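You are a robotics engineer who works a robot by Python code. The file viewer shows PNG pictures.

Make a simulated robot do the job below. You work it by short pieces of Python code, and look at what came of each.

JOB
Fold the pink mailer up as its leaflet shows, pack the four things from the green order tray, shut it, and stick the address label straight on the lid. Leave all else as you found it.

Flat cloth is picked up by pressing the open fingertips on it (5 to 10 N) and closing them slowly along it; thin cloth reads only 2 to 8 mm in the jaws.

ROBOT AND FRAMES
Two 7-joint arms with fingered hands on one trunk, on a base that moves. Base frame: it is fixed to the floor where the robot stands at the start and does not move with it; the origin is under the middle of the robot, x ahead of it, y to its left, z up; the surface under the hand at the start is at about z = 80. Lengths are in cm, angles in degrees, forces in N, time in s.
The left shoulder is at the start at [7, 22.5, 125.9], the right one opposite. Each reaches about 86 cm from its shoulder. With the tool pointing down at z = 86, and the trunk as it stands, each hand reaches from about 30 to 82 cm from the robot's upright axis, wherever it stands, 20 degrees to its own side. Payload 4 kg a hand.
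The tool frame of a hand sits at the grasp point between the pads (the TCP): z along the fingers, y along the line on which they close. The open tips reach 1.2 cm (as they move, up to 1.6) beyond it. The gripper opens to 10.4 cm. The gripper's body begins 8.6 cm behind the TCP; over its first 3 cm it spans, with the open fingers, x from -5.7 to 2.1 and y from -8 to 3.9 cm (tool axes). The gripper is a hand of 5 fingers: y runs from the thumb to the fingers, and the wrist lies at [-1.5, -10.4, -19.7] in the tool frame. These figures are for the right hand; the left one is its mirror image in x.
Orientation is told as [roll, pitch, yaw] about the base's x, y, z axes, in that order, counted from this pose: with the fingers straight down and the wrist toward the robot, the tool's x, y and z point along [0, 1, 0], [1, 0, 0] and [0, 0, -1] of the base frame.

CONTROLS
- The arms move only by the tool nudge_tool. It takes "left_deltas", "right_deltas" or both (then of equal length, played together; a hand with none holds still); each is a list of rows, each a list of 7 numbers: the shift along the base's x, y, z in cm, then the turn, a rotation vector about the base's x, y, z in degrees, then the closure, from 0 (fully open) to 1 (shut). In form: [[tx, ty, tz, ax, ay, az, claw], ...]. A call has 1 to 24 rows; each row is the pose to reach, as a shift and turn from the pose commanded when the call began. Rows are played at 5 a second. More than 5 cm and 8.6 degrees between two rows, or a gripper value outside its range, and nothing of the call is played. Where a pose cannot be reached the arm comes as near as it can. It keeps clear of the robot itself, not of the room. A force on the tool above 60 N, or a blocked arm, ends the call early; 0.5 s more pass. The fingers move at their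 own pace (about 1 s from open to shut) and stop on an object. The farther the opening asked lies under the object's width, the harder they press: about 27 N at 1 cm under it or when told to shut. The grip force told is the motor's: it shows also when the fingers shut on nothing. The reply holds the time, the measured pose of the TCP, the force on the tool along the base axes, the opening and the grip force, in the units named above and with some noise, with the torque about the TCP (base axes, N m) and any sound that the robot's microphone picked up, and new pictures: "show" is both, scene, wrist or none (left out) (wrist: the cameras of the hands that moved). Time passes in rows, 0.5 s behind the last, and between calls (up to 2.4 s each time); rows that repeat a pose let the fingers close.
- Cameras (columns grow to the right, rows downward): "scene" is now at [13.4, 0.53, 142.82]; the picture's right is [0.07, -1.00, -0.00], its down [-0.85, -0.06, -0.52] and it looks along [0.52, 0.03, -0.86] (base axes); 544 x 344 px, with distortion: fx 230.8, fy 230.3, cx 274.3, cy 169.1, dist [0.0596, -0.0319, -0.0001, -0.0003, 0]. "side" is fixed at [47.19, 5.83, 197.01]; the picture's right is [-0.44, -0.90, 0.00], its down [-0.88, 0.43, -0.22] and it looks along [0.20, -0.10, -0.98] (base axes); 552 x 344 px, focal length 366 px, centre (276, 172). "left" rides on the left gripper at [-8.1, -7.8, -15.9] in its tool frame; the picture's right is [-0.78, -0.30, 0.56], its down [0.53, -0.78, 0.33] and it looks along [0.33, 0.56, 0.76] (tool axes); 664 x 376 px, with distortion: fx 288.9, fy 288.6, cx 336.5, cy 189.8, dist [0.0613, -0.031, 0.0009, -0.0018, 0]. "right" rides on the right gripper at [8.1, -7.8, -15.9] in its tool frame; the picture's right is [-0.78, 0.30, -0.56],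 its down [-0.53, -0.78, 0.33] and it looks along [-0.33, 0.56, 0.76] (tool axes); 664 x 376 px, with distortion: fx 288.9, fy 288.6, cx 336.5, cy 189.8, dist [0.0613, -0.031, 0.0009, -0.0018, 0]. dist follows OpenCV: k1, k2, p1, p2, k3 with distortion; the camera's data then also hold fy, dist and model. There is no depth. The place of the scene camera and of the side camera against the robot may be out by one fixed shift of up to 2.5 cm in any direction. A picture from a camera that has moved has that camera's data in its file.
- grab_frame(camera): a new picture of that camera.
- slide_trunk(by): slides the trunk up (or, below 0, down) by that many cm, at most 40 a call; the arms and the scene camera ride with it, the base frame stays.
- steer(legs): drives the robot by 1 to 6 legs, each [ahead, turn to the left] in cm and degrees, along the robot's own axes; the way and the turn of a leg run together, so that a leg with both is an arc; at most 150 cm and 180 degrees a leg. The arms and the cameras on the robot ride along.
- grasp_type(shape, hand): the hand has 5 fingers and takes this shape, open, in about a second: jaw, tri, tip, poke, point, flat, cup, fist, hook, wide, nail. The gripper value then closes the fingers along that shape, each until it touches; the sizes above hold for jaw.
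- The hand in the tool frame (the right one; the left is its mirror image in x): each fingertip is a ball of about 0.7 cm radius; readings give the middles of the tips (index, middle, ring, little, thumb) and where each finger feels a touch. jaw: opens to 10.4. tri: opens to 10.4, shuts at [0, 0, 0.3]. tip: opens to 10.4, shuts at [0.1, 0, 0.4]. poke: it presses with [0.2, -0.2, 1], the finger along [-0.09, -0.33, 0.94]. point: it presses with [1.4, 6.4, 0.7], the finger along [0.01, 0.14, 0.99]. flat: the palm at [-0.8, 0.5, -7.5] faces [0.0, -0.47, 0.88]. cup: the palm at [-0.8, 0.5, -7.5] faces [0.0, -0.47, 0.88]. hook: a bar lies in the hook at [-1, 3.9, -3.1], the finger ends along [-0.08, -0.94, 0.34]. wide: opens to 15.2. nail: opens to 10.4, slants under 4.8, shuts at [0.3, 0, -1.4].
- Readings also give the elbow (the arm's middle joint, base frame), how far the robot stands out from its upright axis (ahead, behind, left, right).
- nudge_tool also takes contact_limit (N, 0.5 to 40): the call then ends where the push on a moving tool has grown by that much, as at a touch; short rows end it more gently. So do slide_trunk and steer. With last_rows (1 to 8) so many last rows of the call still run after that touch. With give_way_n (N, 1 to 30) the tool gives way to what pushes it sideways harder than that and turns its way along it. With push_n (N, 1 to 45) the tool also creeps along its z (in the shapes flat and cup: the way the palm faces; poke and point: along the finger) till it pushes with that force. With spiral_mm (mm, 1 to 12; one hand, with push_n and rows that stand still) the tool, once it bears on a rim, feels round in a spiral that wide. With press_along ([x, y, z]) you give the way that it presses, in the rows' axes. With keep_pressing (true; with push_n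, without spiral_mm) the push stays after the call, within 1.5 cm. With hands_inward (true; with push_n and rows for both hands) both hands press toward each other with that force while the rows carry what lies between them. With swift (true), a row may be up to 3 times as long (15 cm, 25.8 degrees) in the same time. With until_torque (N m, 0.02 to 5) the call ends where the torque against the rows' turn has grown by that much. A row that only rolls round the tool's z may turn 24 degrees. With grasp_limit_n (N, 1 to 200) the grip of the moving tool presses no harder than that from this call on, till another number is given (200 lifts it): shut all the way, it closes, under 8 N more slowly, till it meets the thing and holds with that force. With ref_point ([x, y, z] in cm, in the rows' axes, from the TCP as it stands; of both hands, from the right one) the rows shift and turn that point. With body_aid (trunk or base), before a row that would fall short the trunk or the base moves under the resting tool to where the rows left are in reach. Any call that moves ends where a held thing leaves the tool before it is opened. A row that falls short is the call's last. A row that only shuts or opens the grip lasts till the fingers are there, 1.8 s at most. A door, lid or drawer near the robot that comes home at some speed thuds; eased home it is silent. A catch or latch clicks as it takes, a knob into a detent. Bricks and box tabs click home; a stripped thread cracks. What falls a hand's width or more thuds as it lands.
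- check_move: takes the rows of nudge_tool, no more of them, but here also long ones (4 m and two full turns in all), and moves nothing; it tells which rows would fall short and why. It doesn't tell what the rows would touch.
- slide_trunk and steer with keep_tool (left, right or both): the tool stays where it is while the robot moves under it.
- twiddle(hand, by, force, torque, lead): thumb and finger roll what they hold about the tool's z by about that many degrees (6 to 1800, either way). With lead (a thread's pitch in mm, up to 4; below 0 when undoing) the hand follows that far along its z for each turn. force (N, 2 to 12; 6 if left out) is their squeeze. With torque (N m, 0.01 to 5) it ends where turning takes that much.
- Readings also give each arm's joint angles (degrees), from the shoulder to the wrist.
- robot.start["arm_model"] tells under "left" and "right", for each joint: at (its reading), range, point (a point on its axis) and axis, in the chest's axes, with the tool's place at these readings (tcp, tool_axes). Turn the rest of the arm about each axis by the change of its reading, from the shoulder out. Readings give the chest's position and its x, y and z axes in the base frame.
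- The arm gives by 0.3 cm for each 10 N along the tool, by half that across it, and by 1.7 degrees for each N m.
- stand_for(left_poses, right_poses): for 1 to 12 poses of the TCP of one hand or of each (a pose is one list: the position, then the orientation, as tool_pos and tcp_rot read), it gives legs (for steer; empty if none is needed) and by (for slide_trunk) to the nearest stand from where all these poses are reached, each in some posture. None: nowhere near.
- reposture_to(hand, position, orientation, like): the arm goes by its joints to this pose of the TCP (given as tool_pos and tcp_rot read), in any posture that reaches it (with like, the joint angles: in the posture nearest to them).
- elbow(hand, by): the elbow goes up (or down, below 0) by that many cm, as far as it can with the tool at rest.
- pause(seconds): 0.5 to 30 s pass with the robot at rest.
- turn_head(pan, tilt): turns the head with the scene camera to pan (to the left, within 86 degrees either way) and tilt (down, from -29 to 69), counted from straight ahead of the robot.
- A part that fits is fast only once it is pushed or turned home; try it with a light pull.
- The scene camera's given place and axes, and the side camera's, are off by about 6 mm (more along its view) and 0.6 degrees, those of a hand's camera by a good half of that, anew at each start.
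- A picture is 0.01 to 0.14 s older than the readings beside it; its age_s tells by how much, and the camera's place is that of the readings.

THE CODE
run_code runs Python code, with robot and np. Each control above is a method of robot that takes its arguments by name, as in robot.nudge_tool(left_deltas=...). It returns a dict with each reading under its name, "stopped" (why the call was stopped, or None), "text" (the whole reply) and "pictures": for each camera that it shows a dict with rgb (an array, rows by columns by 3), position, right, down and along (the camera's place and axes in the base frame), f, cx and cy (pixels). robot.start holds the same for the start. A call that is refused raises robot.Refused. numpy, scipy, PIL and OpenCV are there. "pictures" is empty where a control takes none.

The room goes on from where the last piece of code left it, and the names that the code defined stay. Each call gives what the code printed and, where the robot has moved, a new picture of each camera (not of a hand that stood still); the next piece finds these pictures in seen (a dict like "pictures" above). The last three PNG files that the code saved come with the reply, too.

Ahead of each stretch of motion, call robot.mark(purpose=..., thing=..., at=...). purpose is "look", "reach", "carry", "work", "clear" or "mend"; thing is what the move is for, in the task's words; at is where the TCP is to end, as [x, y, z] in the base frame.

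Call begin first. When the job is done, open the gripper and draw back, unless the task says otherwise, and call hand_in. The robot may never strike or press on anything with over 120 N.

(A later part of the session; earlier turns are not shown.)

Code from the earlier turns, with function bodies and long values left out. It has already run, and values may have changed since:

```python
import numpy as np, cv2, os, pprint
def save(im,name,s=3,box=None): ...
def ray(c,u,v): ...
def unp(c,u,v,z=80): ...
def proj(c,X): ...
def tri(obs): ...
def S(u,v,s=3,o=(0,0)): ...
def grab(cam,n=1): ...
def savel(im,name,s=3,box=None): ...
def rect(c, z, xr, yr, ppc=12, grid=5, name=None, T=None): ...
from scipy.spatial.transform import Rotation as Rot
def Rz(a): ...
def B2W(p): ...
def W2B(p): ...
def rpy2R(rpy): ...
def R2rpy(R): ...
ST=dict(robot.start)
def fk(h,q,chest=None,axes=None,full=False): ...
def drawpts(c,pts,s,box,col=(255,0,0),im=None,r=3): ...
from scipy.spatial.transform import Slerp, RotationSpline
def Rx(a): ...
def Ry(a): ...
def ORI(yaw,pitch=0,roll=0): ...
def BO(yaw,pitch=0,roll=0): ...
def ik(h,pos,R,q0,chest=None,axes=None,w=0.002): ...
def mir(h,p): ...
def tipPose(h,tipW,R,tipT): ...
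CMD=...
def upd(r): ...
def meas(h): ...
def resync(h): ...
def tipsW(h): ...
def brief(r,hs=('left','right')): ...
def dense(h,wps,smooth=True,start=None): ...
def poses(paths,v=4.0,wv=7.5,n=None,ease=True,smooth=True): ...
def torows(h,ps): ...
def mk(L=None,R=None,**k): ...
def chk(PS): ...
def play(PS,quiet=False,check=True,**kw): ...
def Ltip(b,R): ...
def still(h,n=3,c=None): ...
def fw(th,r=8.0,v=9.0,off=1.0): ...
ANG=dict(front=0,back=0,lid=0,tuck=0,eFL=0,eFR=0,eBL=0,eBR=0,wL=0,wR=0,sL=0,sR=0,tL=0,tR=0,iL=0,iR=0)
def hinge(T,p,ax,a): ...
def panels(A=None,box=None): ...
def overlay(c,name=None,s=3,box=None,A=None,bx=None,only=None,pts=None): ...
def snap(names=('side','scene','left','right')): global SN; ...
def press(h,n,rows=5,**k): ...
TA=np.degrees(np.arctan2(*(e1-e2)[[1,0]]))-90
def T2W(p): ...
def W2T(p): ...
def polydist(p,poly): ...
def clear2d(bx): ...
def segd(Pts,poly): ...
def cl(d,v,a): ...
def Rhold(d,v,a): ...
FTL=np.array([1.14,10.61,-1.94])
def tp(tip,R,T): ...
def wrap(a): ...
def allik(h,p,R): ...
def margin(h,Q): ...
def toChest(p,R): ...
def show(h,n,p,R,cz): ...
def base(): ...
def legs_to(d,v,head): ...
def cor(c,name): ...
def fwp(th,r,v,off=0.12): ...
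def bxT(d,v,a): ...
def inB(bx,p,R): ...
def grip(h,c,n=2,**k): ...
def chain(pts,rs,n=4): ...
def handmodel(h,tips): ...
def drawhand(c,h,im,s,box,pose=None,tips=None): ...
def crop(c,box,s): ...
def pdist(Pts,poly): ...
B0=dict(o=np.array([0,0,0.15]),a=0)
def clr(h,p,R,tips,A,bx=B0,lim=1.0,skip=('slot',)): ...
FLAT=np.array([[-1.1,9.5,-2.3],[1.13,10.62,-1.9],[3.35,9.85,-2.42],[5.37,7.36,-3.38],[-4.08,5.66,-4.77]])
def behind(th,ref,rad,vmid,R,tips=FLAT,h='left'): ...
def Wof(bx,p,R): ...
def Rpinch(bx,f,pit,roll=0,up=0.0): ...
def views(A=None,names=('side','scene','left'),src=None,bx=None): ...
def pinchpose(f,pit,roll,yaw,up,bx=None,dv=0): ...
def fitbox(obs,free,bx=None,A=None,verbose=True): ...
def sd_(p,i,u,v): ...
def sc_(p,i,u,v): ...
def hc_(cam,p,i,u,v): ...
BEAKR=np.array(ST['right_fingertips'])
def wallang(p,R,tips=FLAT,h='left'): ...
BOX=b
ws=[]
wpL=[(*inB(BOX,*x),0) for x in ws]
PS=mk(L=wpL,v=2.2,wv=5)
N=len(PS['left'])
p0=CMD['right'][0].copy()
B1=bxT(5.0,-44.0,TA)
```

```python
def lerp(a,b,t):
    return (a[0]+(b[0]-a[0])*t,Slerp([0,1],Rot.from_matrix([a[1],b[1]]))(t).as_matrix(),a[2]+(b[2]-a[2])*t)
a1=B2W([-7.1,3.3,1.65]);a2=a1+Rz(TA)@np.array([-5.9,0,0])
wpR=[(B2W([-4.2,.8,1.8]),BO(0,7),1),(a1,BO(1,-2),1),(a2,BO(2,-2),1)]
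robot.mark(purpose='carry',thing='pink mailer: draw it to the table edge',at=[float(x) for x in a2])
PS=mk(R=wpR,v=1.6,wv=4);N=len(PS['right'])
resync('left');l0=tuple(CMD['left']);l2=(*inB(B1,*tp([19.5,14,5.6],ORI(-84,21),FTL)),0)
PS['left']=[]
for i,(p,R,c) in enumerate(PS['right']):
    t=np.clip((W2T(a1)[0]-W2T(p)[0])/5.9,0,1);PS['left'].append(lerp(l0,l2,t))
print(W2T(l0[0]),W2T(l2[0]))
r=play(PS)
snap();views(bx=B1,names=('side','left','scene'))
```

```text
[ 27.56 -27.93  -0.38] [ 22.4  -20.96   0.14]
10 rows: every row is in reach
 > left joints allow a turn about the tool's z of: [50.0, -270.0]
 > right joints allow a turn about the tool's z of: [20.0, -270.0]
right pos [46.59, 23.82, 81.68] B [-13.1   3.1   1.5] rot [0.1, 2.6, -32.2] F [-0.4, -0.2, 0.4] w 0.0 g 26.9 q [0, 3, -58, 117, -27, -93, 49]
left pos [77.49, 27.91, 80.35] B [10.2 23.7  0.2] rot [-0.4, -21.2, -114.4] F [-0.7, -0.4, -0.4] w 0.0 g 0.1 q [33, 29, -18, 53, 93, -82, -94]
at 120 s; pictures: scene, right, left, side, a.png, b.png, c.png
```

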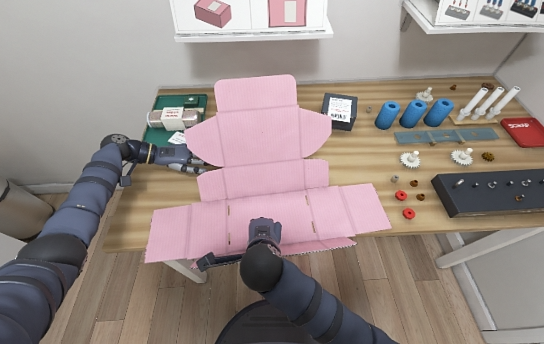

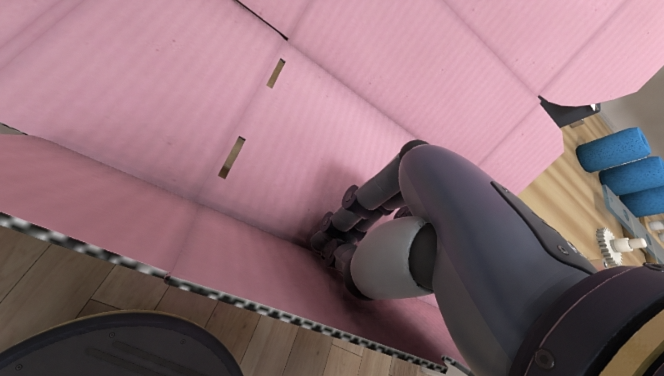

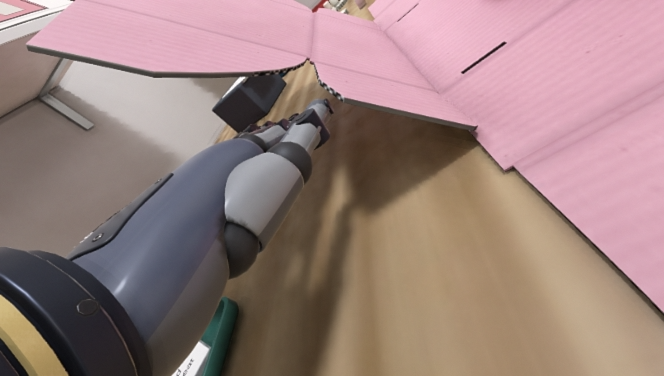

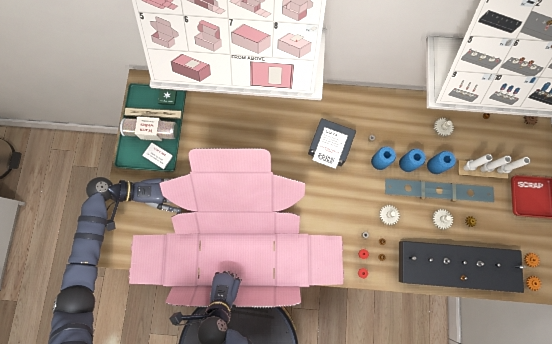

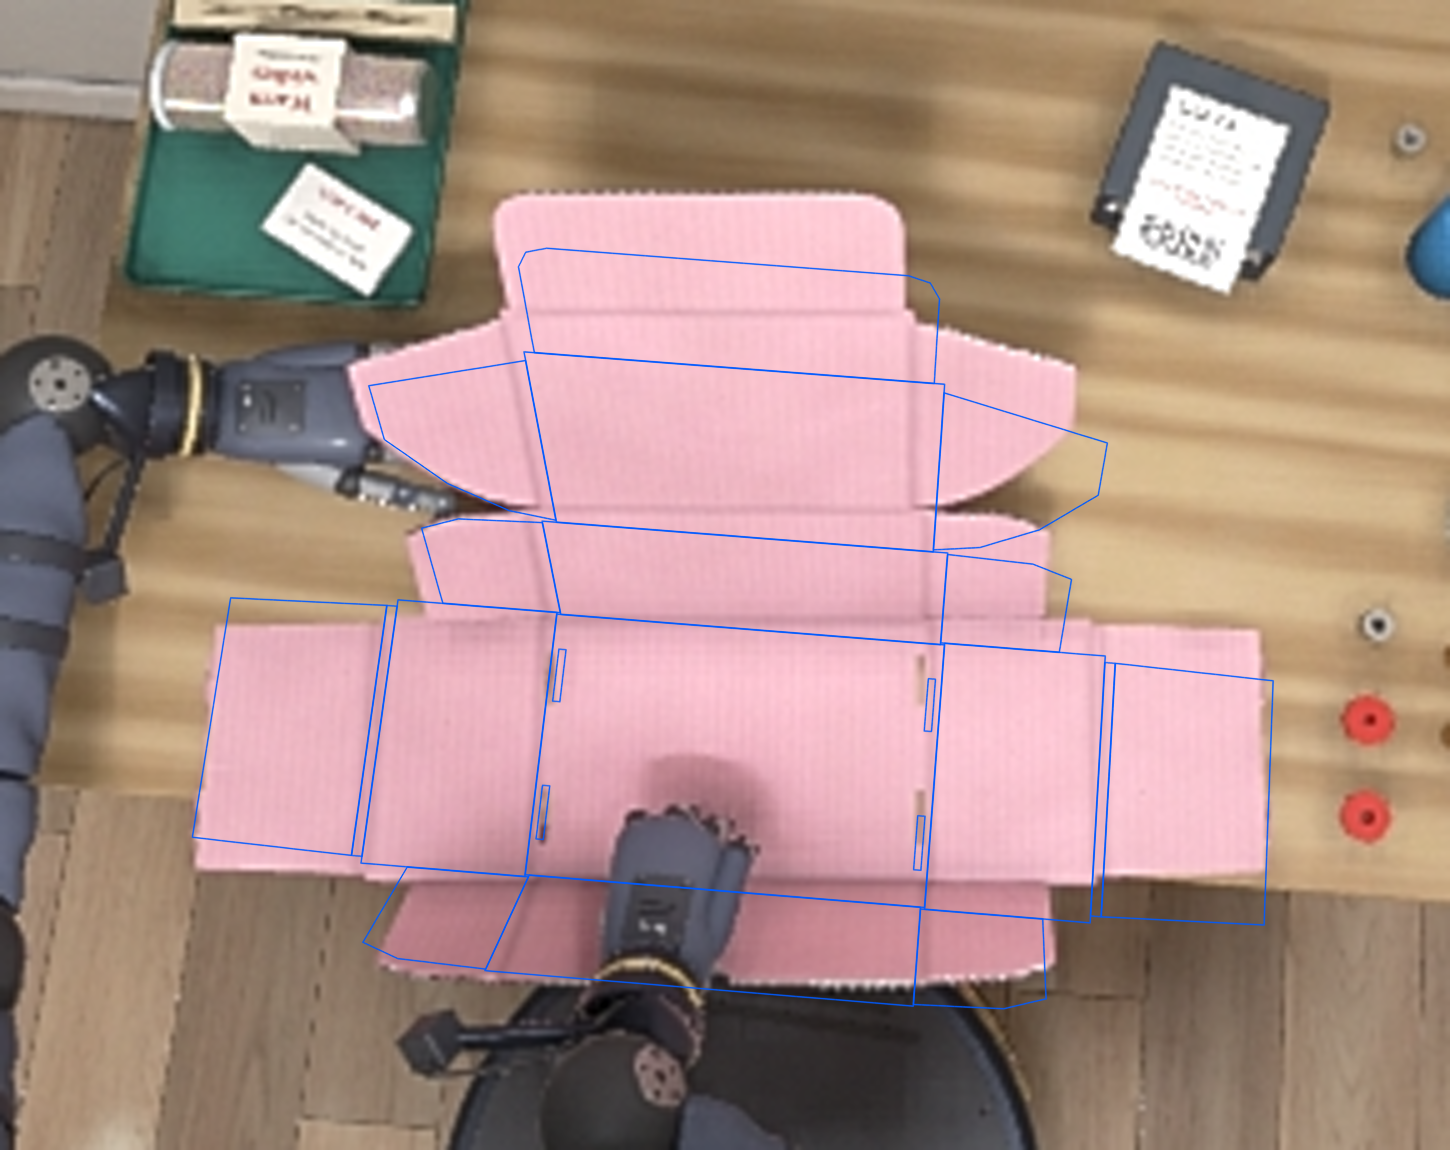

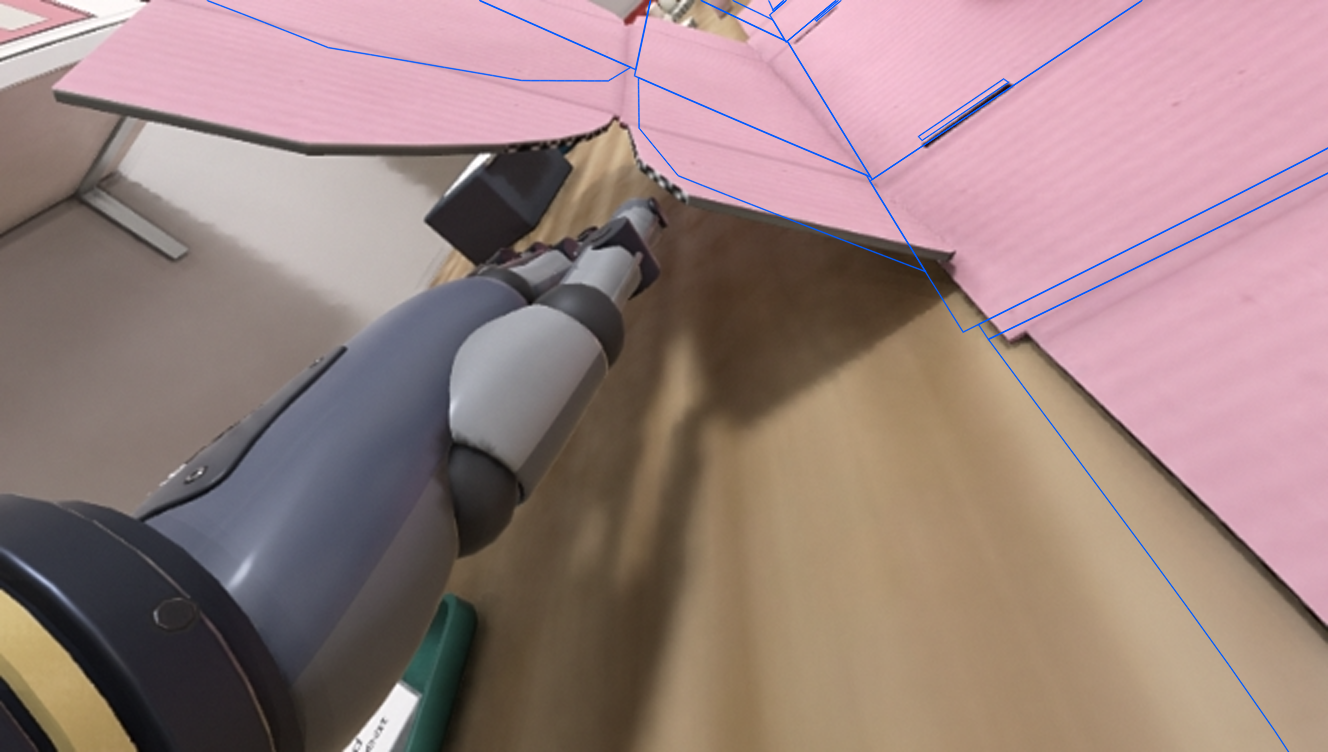

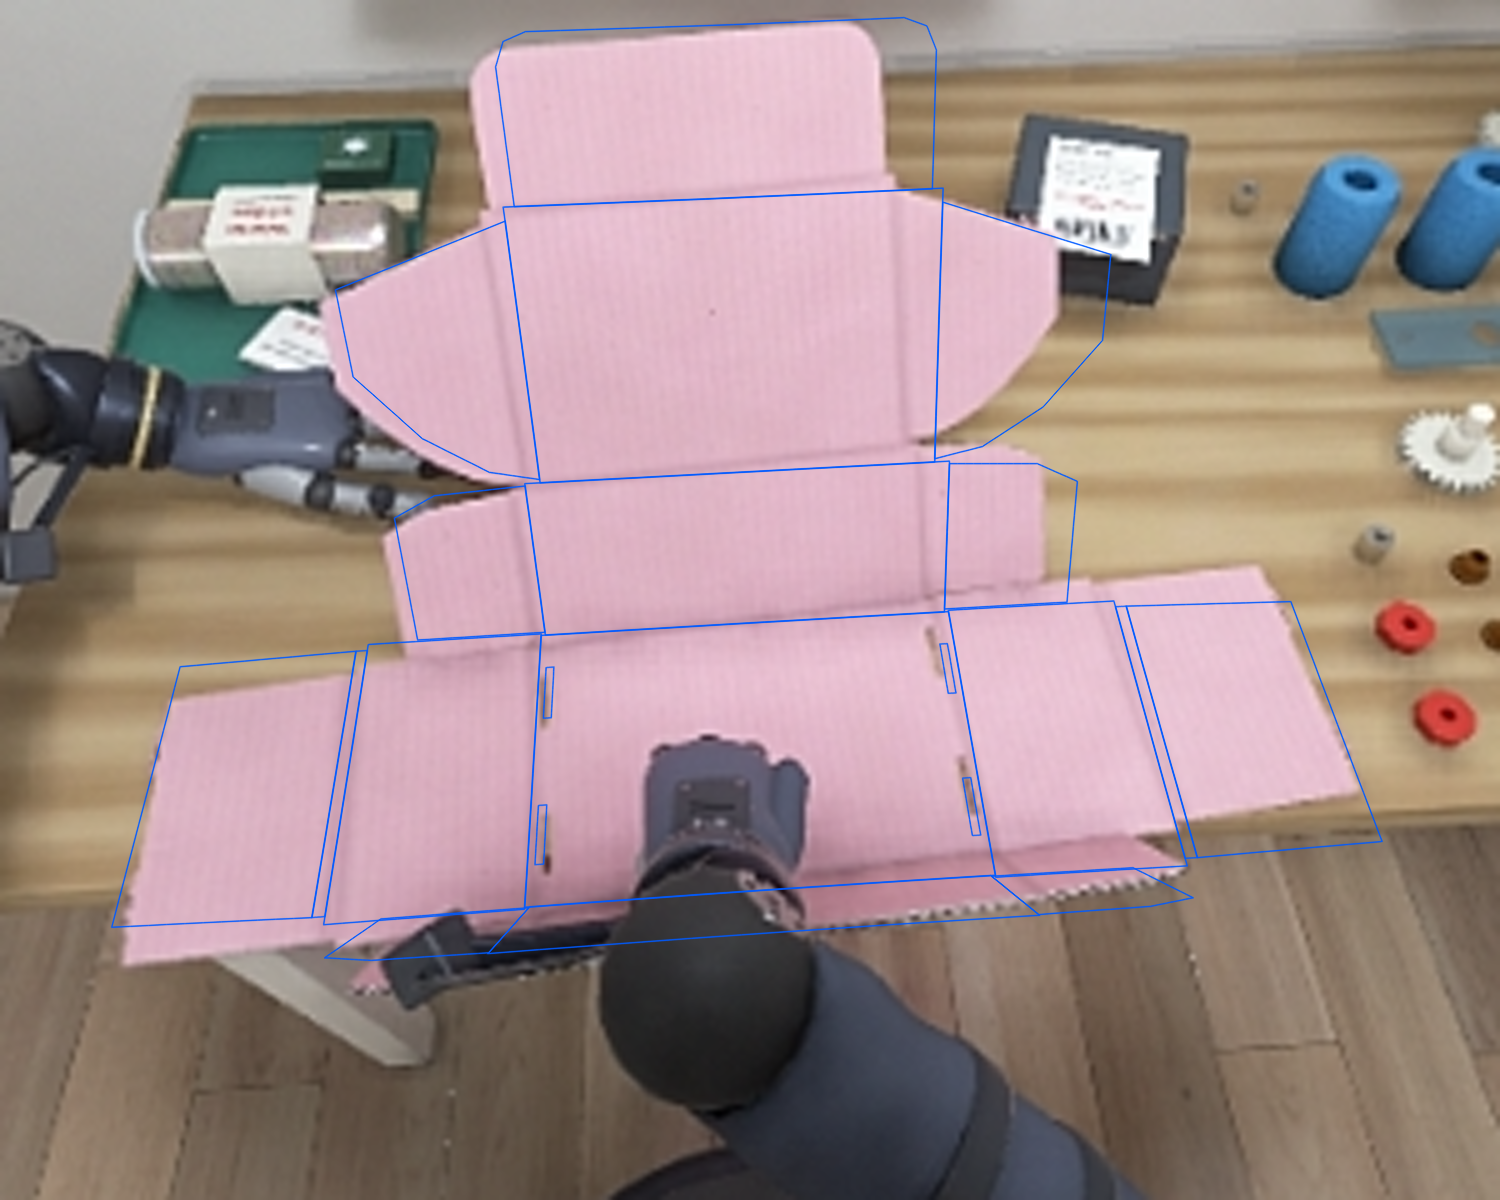

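```python
obs=[sd_('iL',1,196,869),sd_('iL',2,217,626),sd_('iR',1,1266,872),sd_('iR',2,1258,631),sc_('iL',1,125,964),sc_('iL',2,175,700),sc_('iR',1,1359,793),sc_('iR',2,1260,567),
('right','slotLf','c',232,157),('right','slotLb','c',276,74),hc_('left','slotLb','c',967,115),
sc_('eFL',2,350,990),sc_('eFR',2,1184,872),sd_('eFL',2,378,960),sd_('eFR',2,1055,960),
sc_('wL',4,320,302),sd_('wL',4,348,368),sd_('wR',4,1076,367),hc_('left','eBL',1,955,253),hc_('left','eBL',2,688,197),hc_('left','wL',4,55,90),sc_('lid',3,481,211),sc_('lid',2,894,175)]
obs=[o for o in obs if o[1]!='lid']
b,a=fitbox(obs,['x','y','a','back','front','lid','eBL'],bx=B1)
BOX=b;ANG.update(front=a['front'],back=a['back'])
print(W2B(meas('right')[0]),W2B(meas('left')[0]))
```

```text
T [  5.59 -43.77   0.15] yaw-TA 4.2 {} {'back': np.float64(52.0), 'front': np.float64(60.2), 'lid': np.float64(1.4), 'eBL': np.float64(3.0)} res [0.2 0.1 0.2 0.2 0.8 0.9 0.5 0.4 0.4 0.3 0.3 0.6 0.6 0.4 0.5 0.5 0.2 0.1 0.4 0.2 0.5]
[-7.45  4.05  1.53] [18.46 21.39  0.2 ]
at 120 s; pictures: none, as the robot has not moved
```

```python
B1=bxT(4.7,-43.9,TA+.3)
a0=B2W([-6.0,1.5,1.7]);a1=B2W([-6.3,-8.5,1.7]);a2=B2W([-7.3,-10,1.6]);a3=B2W([-7.45-1.65,-10,1.6])
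wp=[(a0,BO(0,-2),1),(a1,BO(0,-2),1),(a2,BO(-1,-2),1),(a3,BO(-2,-2),1)]
robot.mark(purpose='carry',thing='pink mailer: square it to the table edge',at=[float(x) for x in a3])
r=play(mk(R=wp,v=2.2,wv=4))
if r is not None and not r['stopped']:
    wp=[(*inB(B1,[-4,-8,2.3],ORI(0,0)),1),(*inB(B1,[-.3,-5,2.3],ORI(0,3)),1),(*inB(B1,[0,-5,1.3],ORI(0,3)),1),(*inB(B1,[0,-5,0.3],ORI(0,3)),1)]
    robot.mark(purpose='work',thing='pink mailer: hold its floor down',at=[float(x) for x in wp[-1][0]])
    r=play(mk(R=wp,v=2.2,wv=4))
snap();views(bx=B1,names=('side','left','right'))
```

```text
10 rows: every row is in reach
 > right joints allow a turn about the tool's z of: [70.0, -300.0]
right pos [39.01, 12.0, 81.56] B [-9.  -9.9  1.4] rot [0.3, 2.3, -28.2] F [0.7, -1.0, 2.0] w 0.0 g 26.7 q [-7, 26, -42, 132, -10, -83, 43]
7 rows: every row is in reach
 > right joints allow a turn about the tool's z of: [50.0, -260.0]
right pos [48.25, 12.94, 81.32] B [-1.1 -5.   1.2] rot [0.3, -3.0, -30.2] F [-4.6, 0.2, 22.7] w 0.0 g 27.2 q [3, 14, -46, 118, -16, -81, 44]
at 124 s; pictures: scene, right, left, side, a.png, b.png, c.png
```

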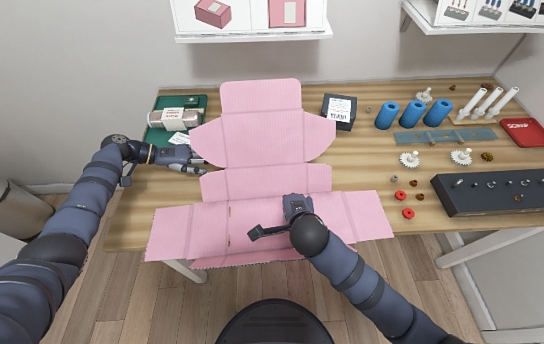

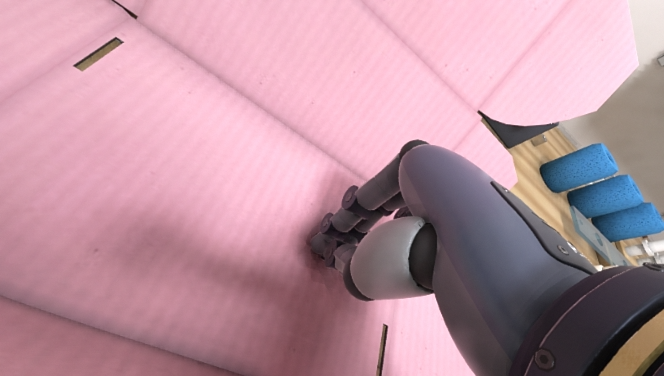

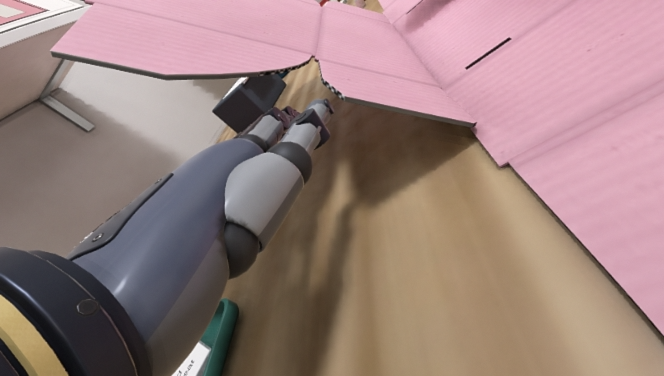

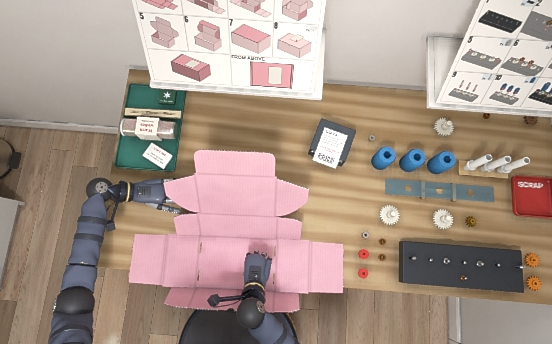

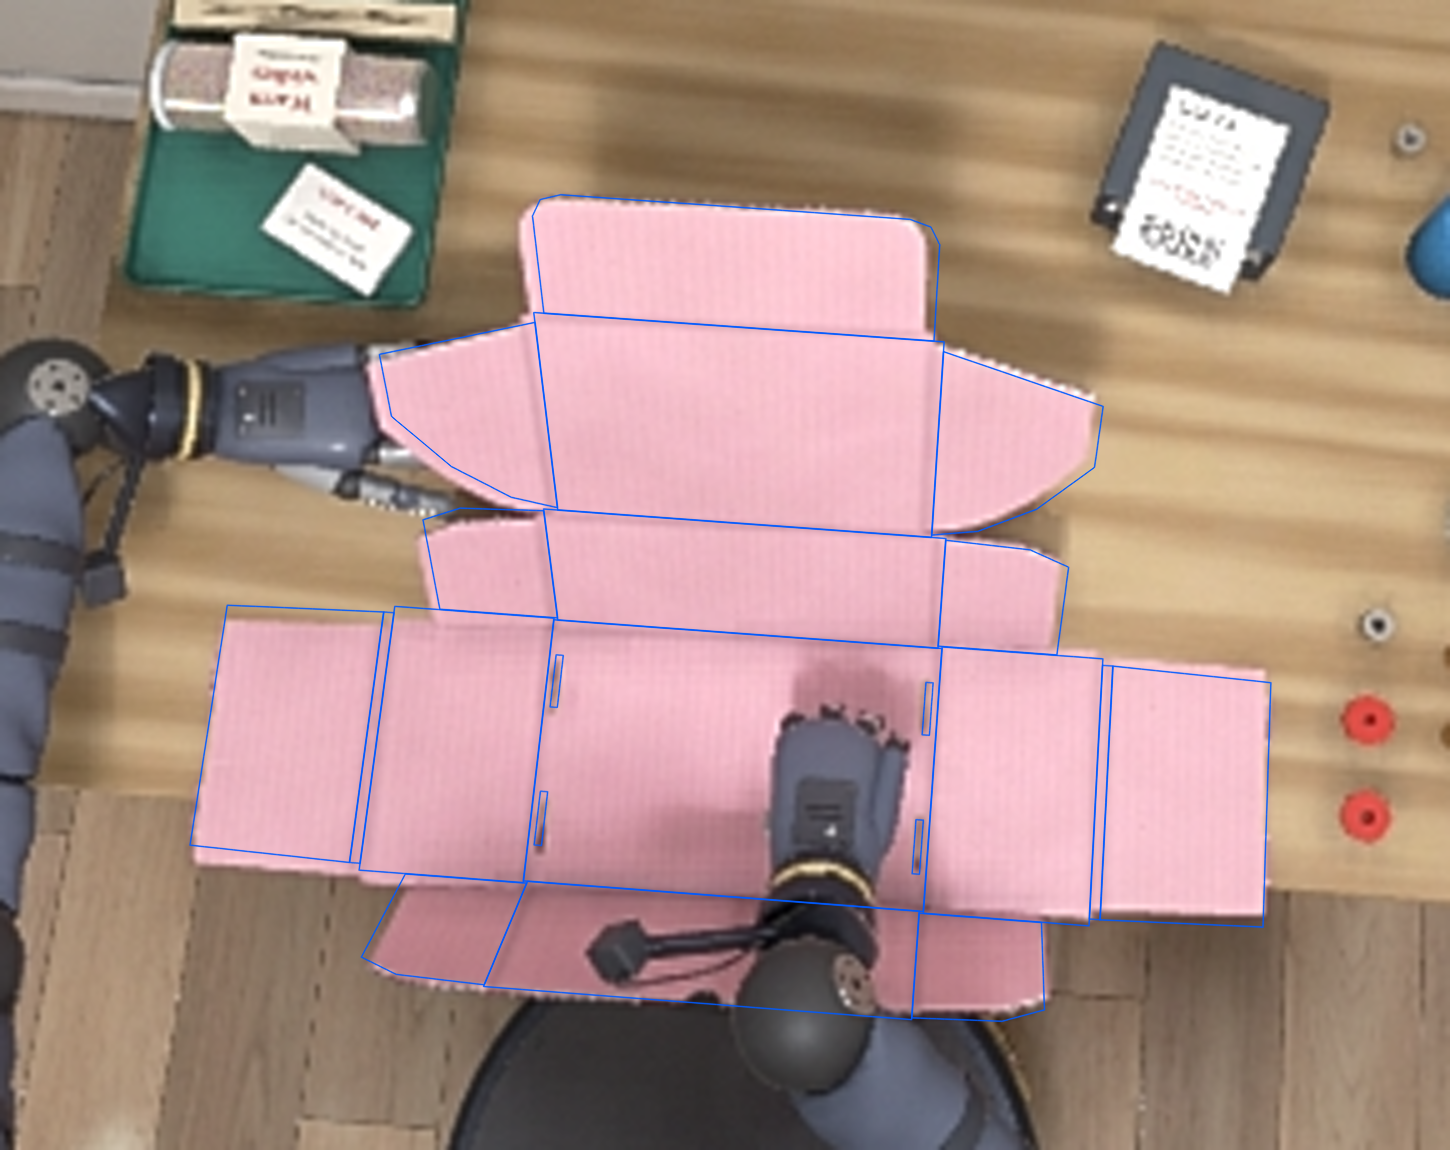

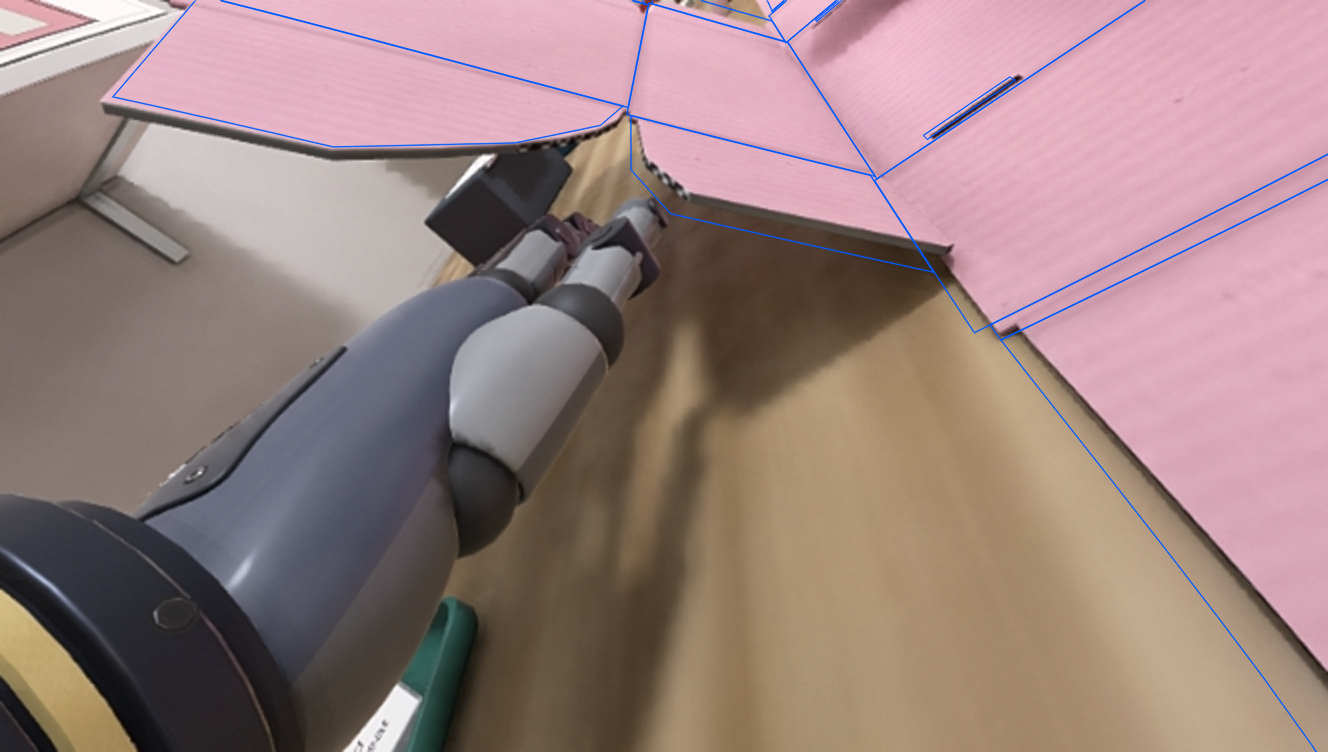

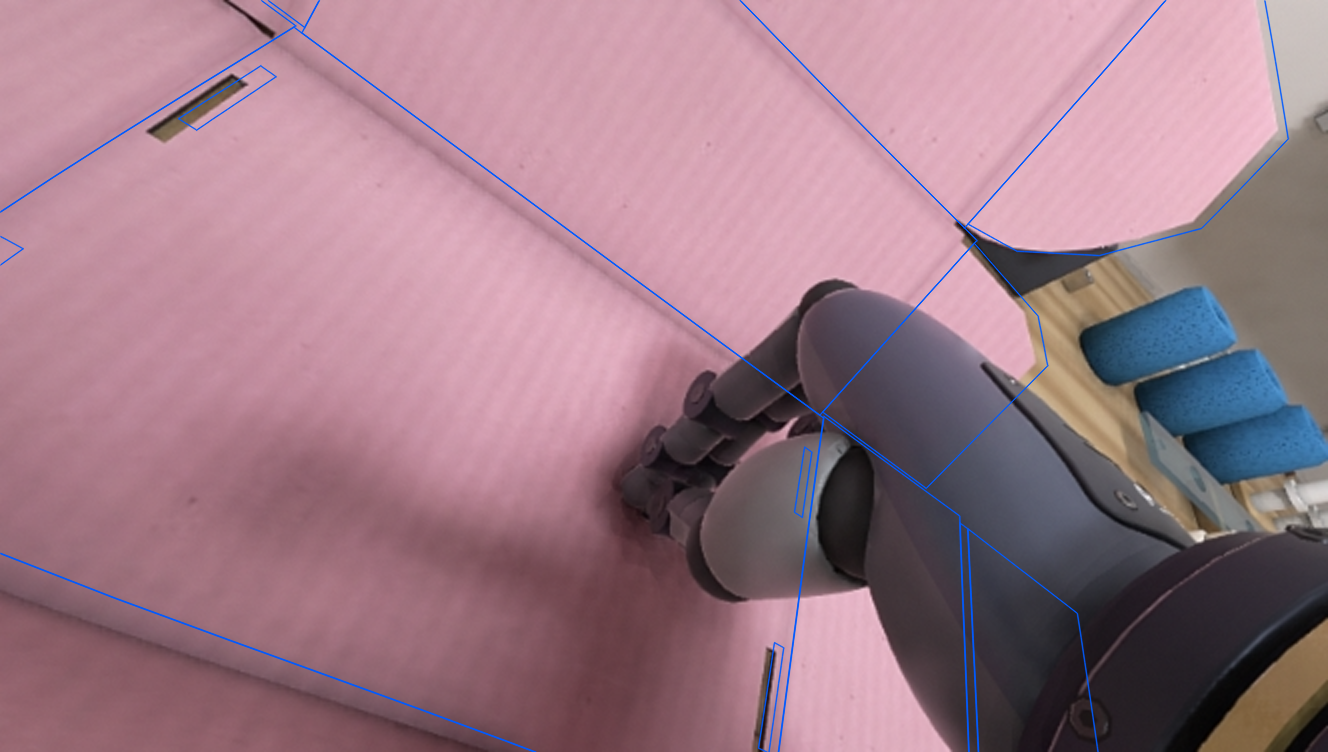

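```python
obs=[sd_('iL',1,195,862),sd_('iL',2,224,621),sd_('iR',1,1264,913),sd_('iR',2,1265,671),('scene','iL',1,144.6,261),('scene','iR',1,394.2,236.6),
hc_('right','slotLb','c',197,107),hc_('left','slotLb','c',976,107),
sd_('eFL',2,365,961),sd_('eFR',2,1046,1001),
sd_('wL',4,367,362),sd_('wR',4,1092,397),hc_('left','eBL',1,952,247),hc_('left','eBL',2,690,195),hc_('left','wL',4,104,100),hc_('right','wR',4,1277,131)]
b,a=fitbox(obs,['x','y','a','back','front','lid','eBL'],bx=B1)
BOX=b;ANG.update(front=a['front'],back=a['back'])
print(ST['left_fingertips'],ST['left_shape'],ST['left_gripper_width'])
def earang(h,p,R,tips,name,A,start=0):
    "smallest ear angle >= start that clears the hand"
    M,Lb=handmodel(h,tips);W=M[:,:3]@R.T+p
    for ph in np.arange(start,175,2):
        Pn=panels({**A,name:ph},B0)[name];d=pdist(W,Pn)-M[:,3]-.2
        if d.min()>=0: break
    i=d.argmin();return ph,(str(Lb[i]) if d.min()<.3 else '-')
def simear(h,PS,name,As,tips,rest=0):
    ph=[rest]*len(As)
    for p,R,c in PS[h]:
        pb,Rb=W2B(p),Rz(-BOX['a'])@R;t=''
        for k,A in enumerate(As):
            ph[k],l=earang(h,pb,Rb,tips,name,A,ph[k]);t+=' | %d %s %s'%(ph[k],l,clr(h,pb,Rb,tips,{**A,name:ph[k]},lim=.5,skip=('slot',name)))
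        print((pb+Rb@tips[1]).round(1),t)
FT=FLAT[1]
e1=[([15.5,15.2,5.0],-88,21),([10.5,15.0,6.2],-90,20),([6.8,14.2,7.0],-90,19),([5.6,12,7.0],-90,18),([5.4,8.8,7.0],-90,18)]
wpL=[(*inB(BOX,*tp(t,ORI(y,p),FT)),0) for t,y,p in e1]
PS=mk(L=wpL,v=1.8,wv=5);chk(PS)
simear('left',PS,'eBL',[dict(back=52),dict(back=75)],FLAT)
```

```text
T [  4.55 -43.87   0.15] yaw-TA 1.7 {} {'back': np.float64(51.0), 'front': np.float64(62.4), 'lid': np.float64(0.9), 'eBL': np.float64(3.2)} res [0.3 0.2 0.2 0.2 0.9 0.4 0.5 0.3 0.1 0.2 0.1 0.1 0.4 0.  0.2 0.2]
[[-1.22, 9.62, -2.53], [1.02, 10.56, -1.89], [3.33, 9.85, -2.39], [5.44, 7.7, -3.76], [-4.1, 5.63, -4.7]] flat 9.58
13 rows: every row is in reach
[19.5 13.8  5.3]  | 0 thumb {} | 0 - {}
[17.9 14.5  5.1]  | 8 thumb {} | 0 - {}
[16.2 15.1  5. ]  | 8 thumb {} | 0 - {}
[14.4 15.3  5.1]  | 14 index {} | 0 - {}
[12.7 15.2  5.5]  | 28 index {} | 4 index {}
[11.1 15.1  6.1]  | 46 index {} | 22 index {}
[ 9.4 14.9  6.5]  | 60 middle {} | 44 index {}
[ 7.8 14.6  6.8]  | 72 middle {} | 58 index {}
[ 6.4 13.8  7. ]  | 84 middle {} | 80 middle {}
[ 5.7 12.3  7. ]  | 100 middle {} | 104 middle {}
[ 5.3 10.6  7. ]  | 114 middle {} | 134 ring {}
[5.3 9.4 7. ]  | 124 ring {} | 174 little {'back': (-0.1, 'little')}
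[5.4 8.8 7. ]  | 130 ring {} | 174 little {'back': (-0.6, 'little')}
at 124 s; pictures: scene, side
```

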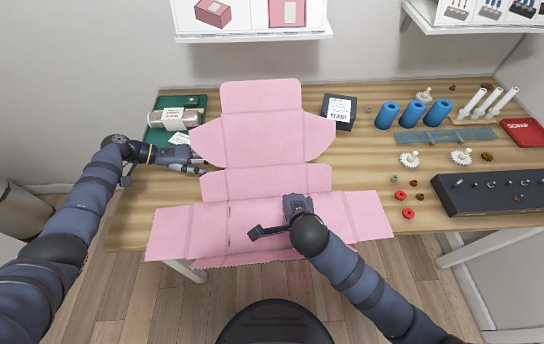

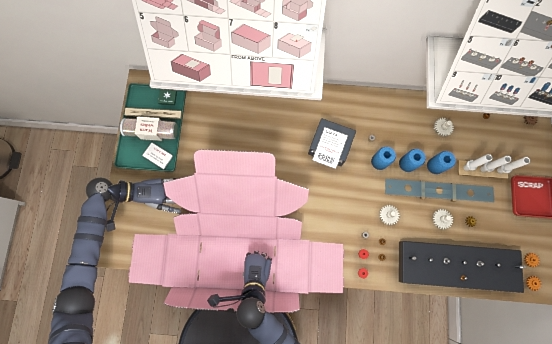

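```python
e1=[([15.5,16.0,4.4],-88,21),([10.5,16.3,4.8],-90,20),([6.5,15.8,6.2],-90,19),([4.3,13.8,6.9],-90,18),([4.3,11,7.1],-90,18),([5.7,8.3,7.1],-90,18)]
wpL=[(*inB(BOX,*tp(t,ORI(y,p),FT)),0) for t,y,p in e1]
PS=mk(L=wpL,v=1.8,wv=5)
simear('left',PS,'eBL',[dict(back=50),dict(back=70),dict(back=88)],FLAT)
robot.mark(purpose='work',thing='pink mailer: fold the back-left ear in',at=[float(x) for x in wpL[-1][0]])
r=play(PS);brief(r,['right'])
snap();views(A=dict(eBL=132),names=('side','left','scene'))
```

```text
[19.6 13.9  5.2]  | 2 thumb {} | 0 - {} | 0 - {}
[18.1 14.9  4.7]  | 6 thumb {} | 0 - {} | 0 - {}
[16.5 15.6  4.5]  | 6 - {} | 0 - {} | 0 - {}
[14.7 16.2  4.4]  | 8 index {} | 0 - {} | 0 - {}
[12.9 16.3  4.5]  | 18 index {} | 2 index {} | 0 - {}
[11.1 16.3  4.7]  | 32 index {} | 16 index {} | 2 index {}
[ 9.4 16.3  5.1]  | 44 index {} | 34 index {} | 20 index {}
[ 7.8 16.2  5.7]  | 52 index {} | 46 index {} | 36 index {}
[ 6.3 15.7  6.3]  | 66 middle {} | 58 index {} | 50 index {}
[ 5.  14.7  6.7]  | 78 middle {} | 74 middle {} | 66 middle {}
[ 4.1 13.2  7. ]  | 90 middle {} | 90 middle {} | 90 middle {}
[ 4.1 11.5  7.1]  | 104 middle {} | 106 middle {} | 114 ring {}
[ 4.8 10.   7.1]  | 116 middle {} | 130 ring {} | 174 ring {'back': (0.3, 'ring')}
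[5.4 8.8 7.1]  | 128 ring {} | 174 little {'back': (-0.1, 'little')} | 174 ring {'back': (-0.3, 'ring')}
[5.7 8.3 7.1]  | 134 ring {} | 174 little {'back': (-0.4, 'little')} | 174 ring {'back': (-0.6, 'ring')}
15 rows: every row is in reach
 > left_touch: [-, -, [3.7, 10.65, -2.47], -, -]
 > left joints allow a turn about the tool's z of: [130.0, -150.0]
left pos [63.06, 30.73, 82.2] B [ 4.5 17.8  2. ] rot [0.3, -18.4, -119.2] F [0.5, 0.2, 0.4] w 0.02 g 0.0 q [8, 38, -16, 95, 92, -74, -76]
 > left_touch: [-, -, [3.7, 10.65, -2.47], -, -]
 > left joints allow a turn about the tool's z of: [130.0, -150.0]
right pos [48.25, 12.94, 81.32] B [ 0.1 -4.9  1.2] rot [0.3, -3.0, -30.2] F [-3.2, -0.5, 22.3] w 0.0 g 27.3 q [3, 14, -46, 119, -16, -81, 44]
at 129 s; pictures: scene, left, side, a.png, b.png, c.png
```

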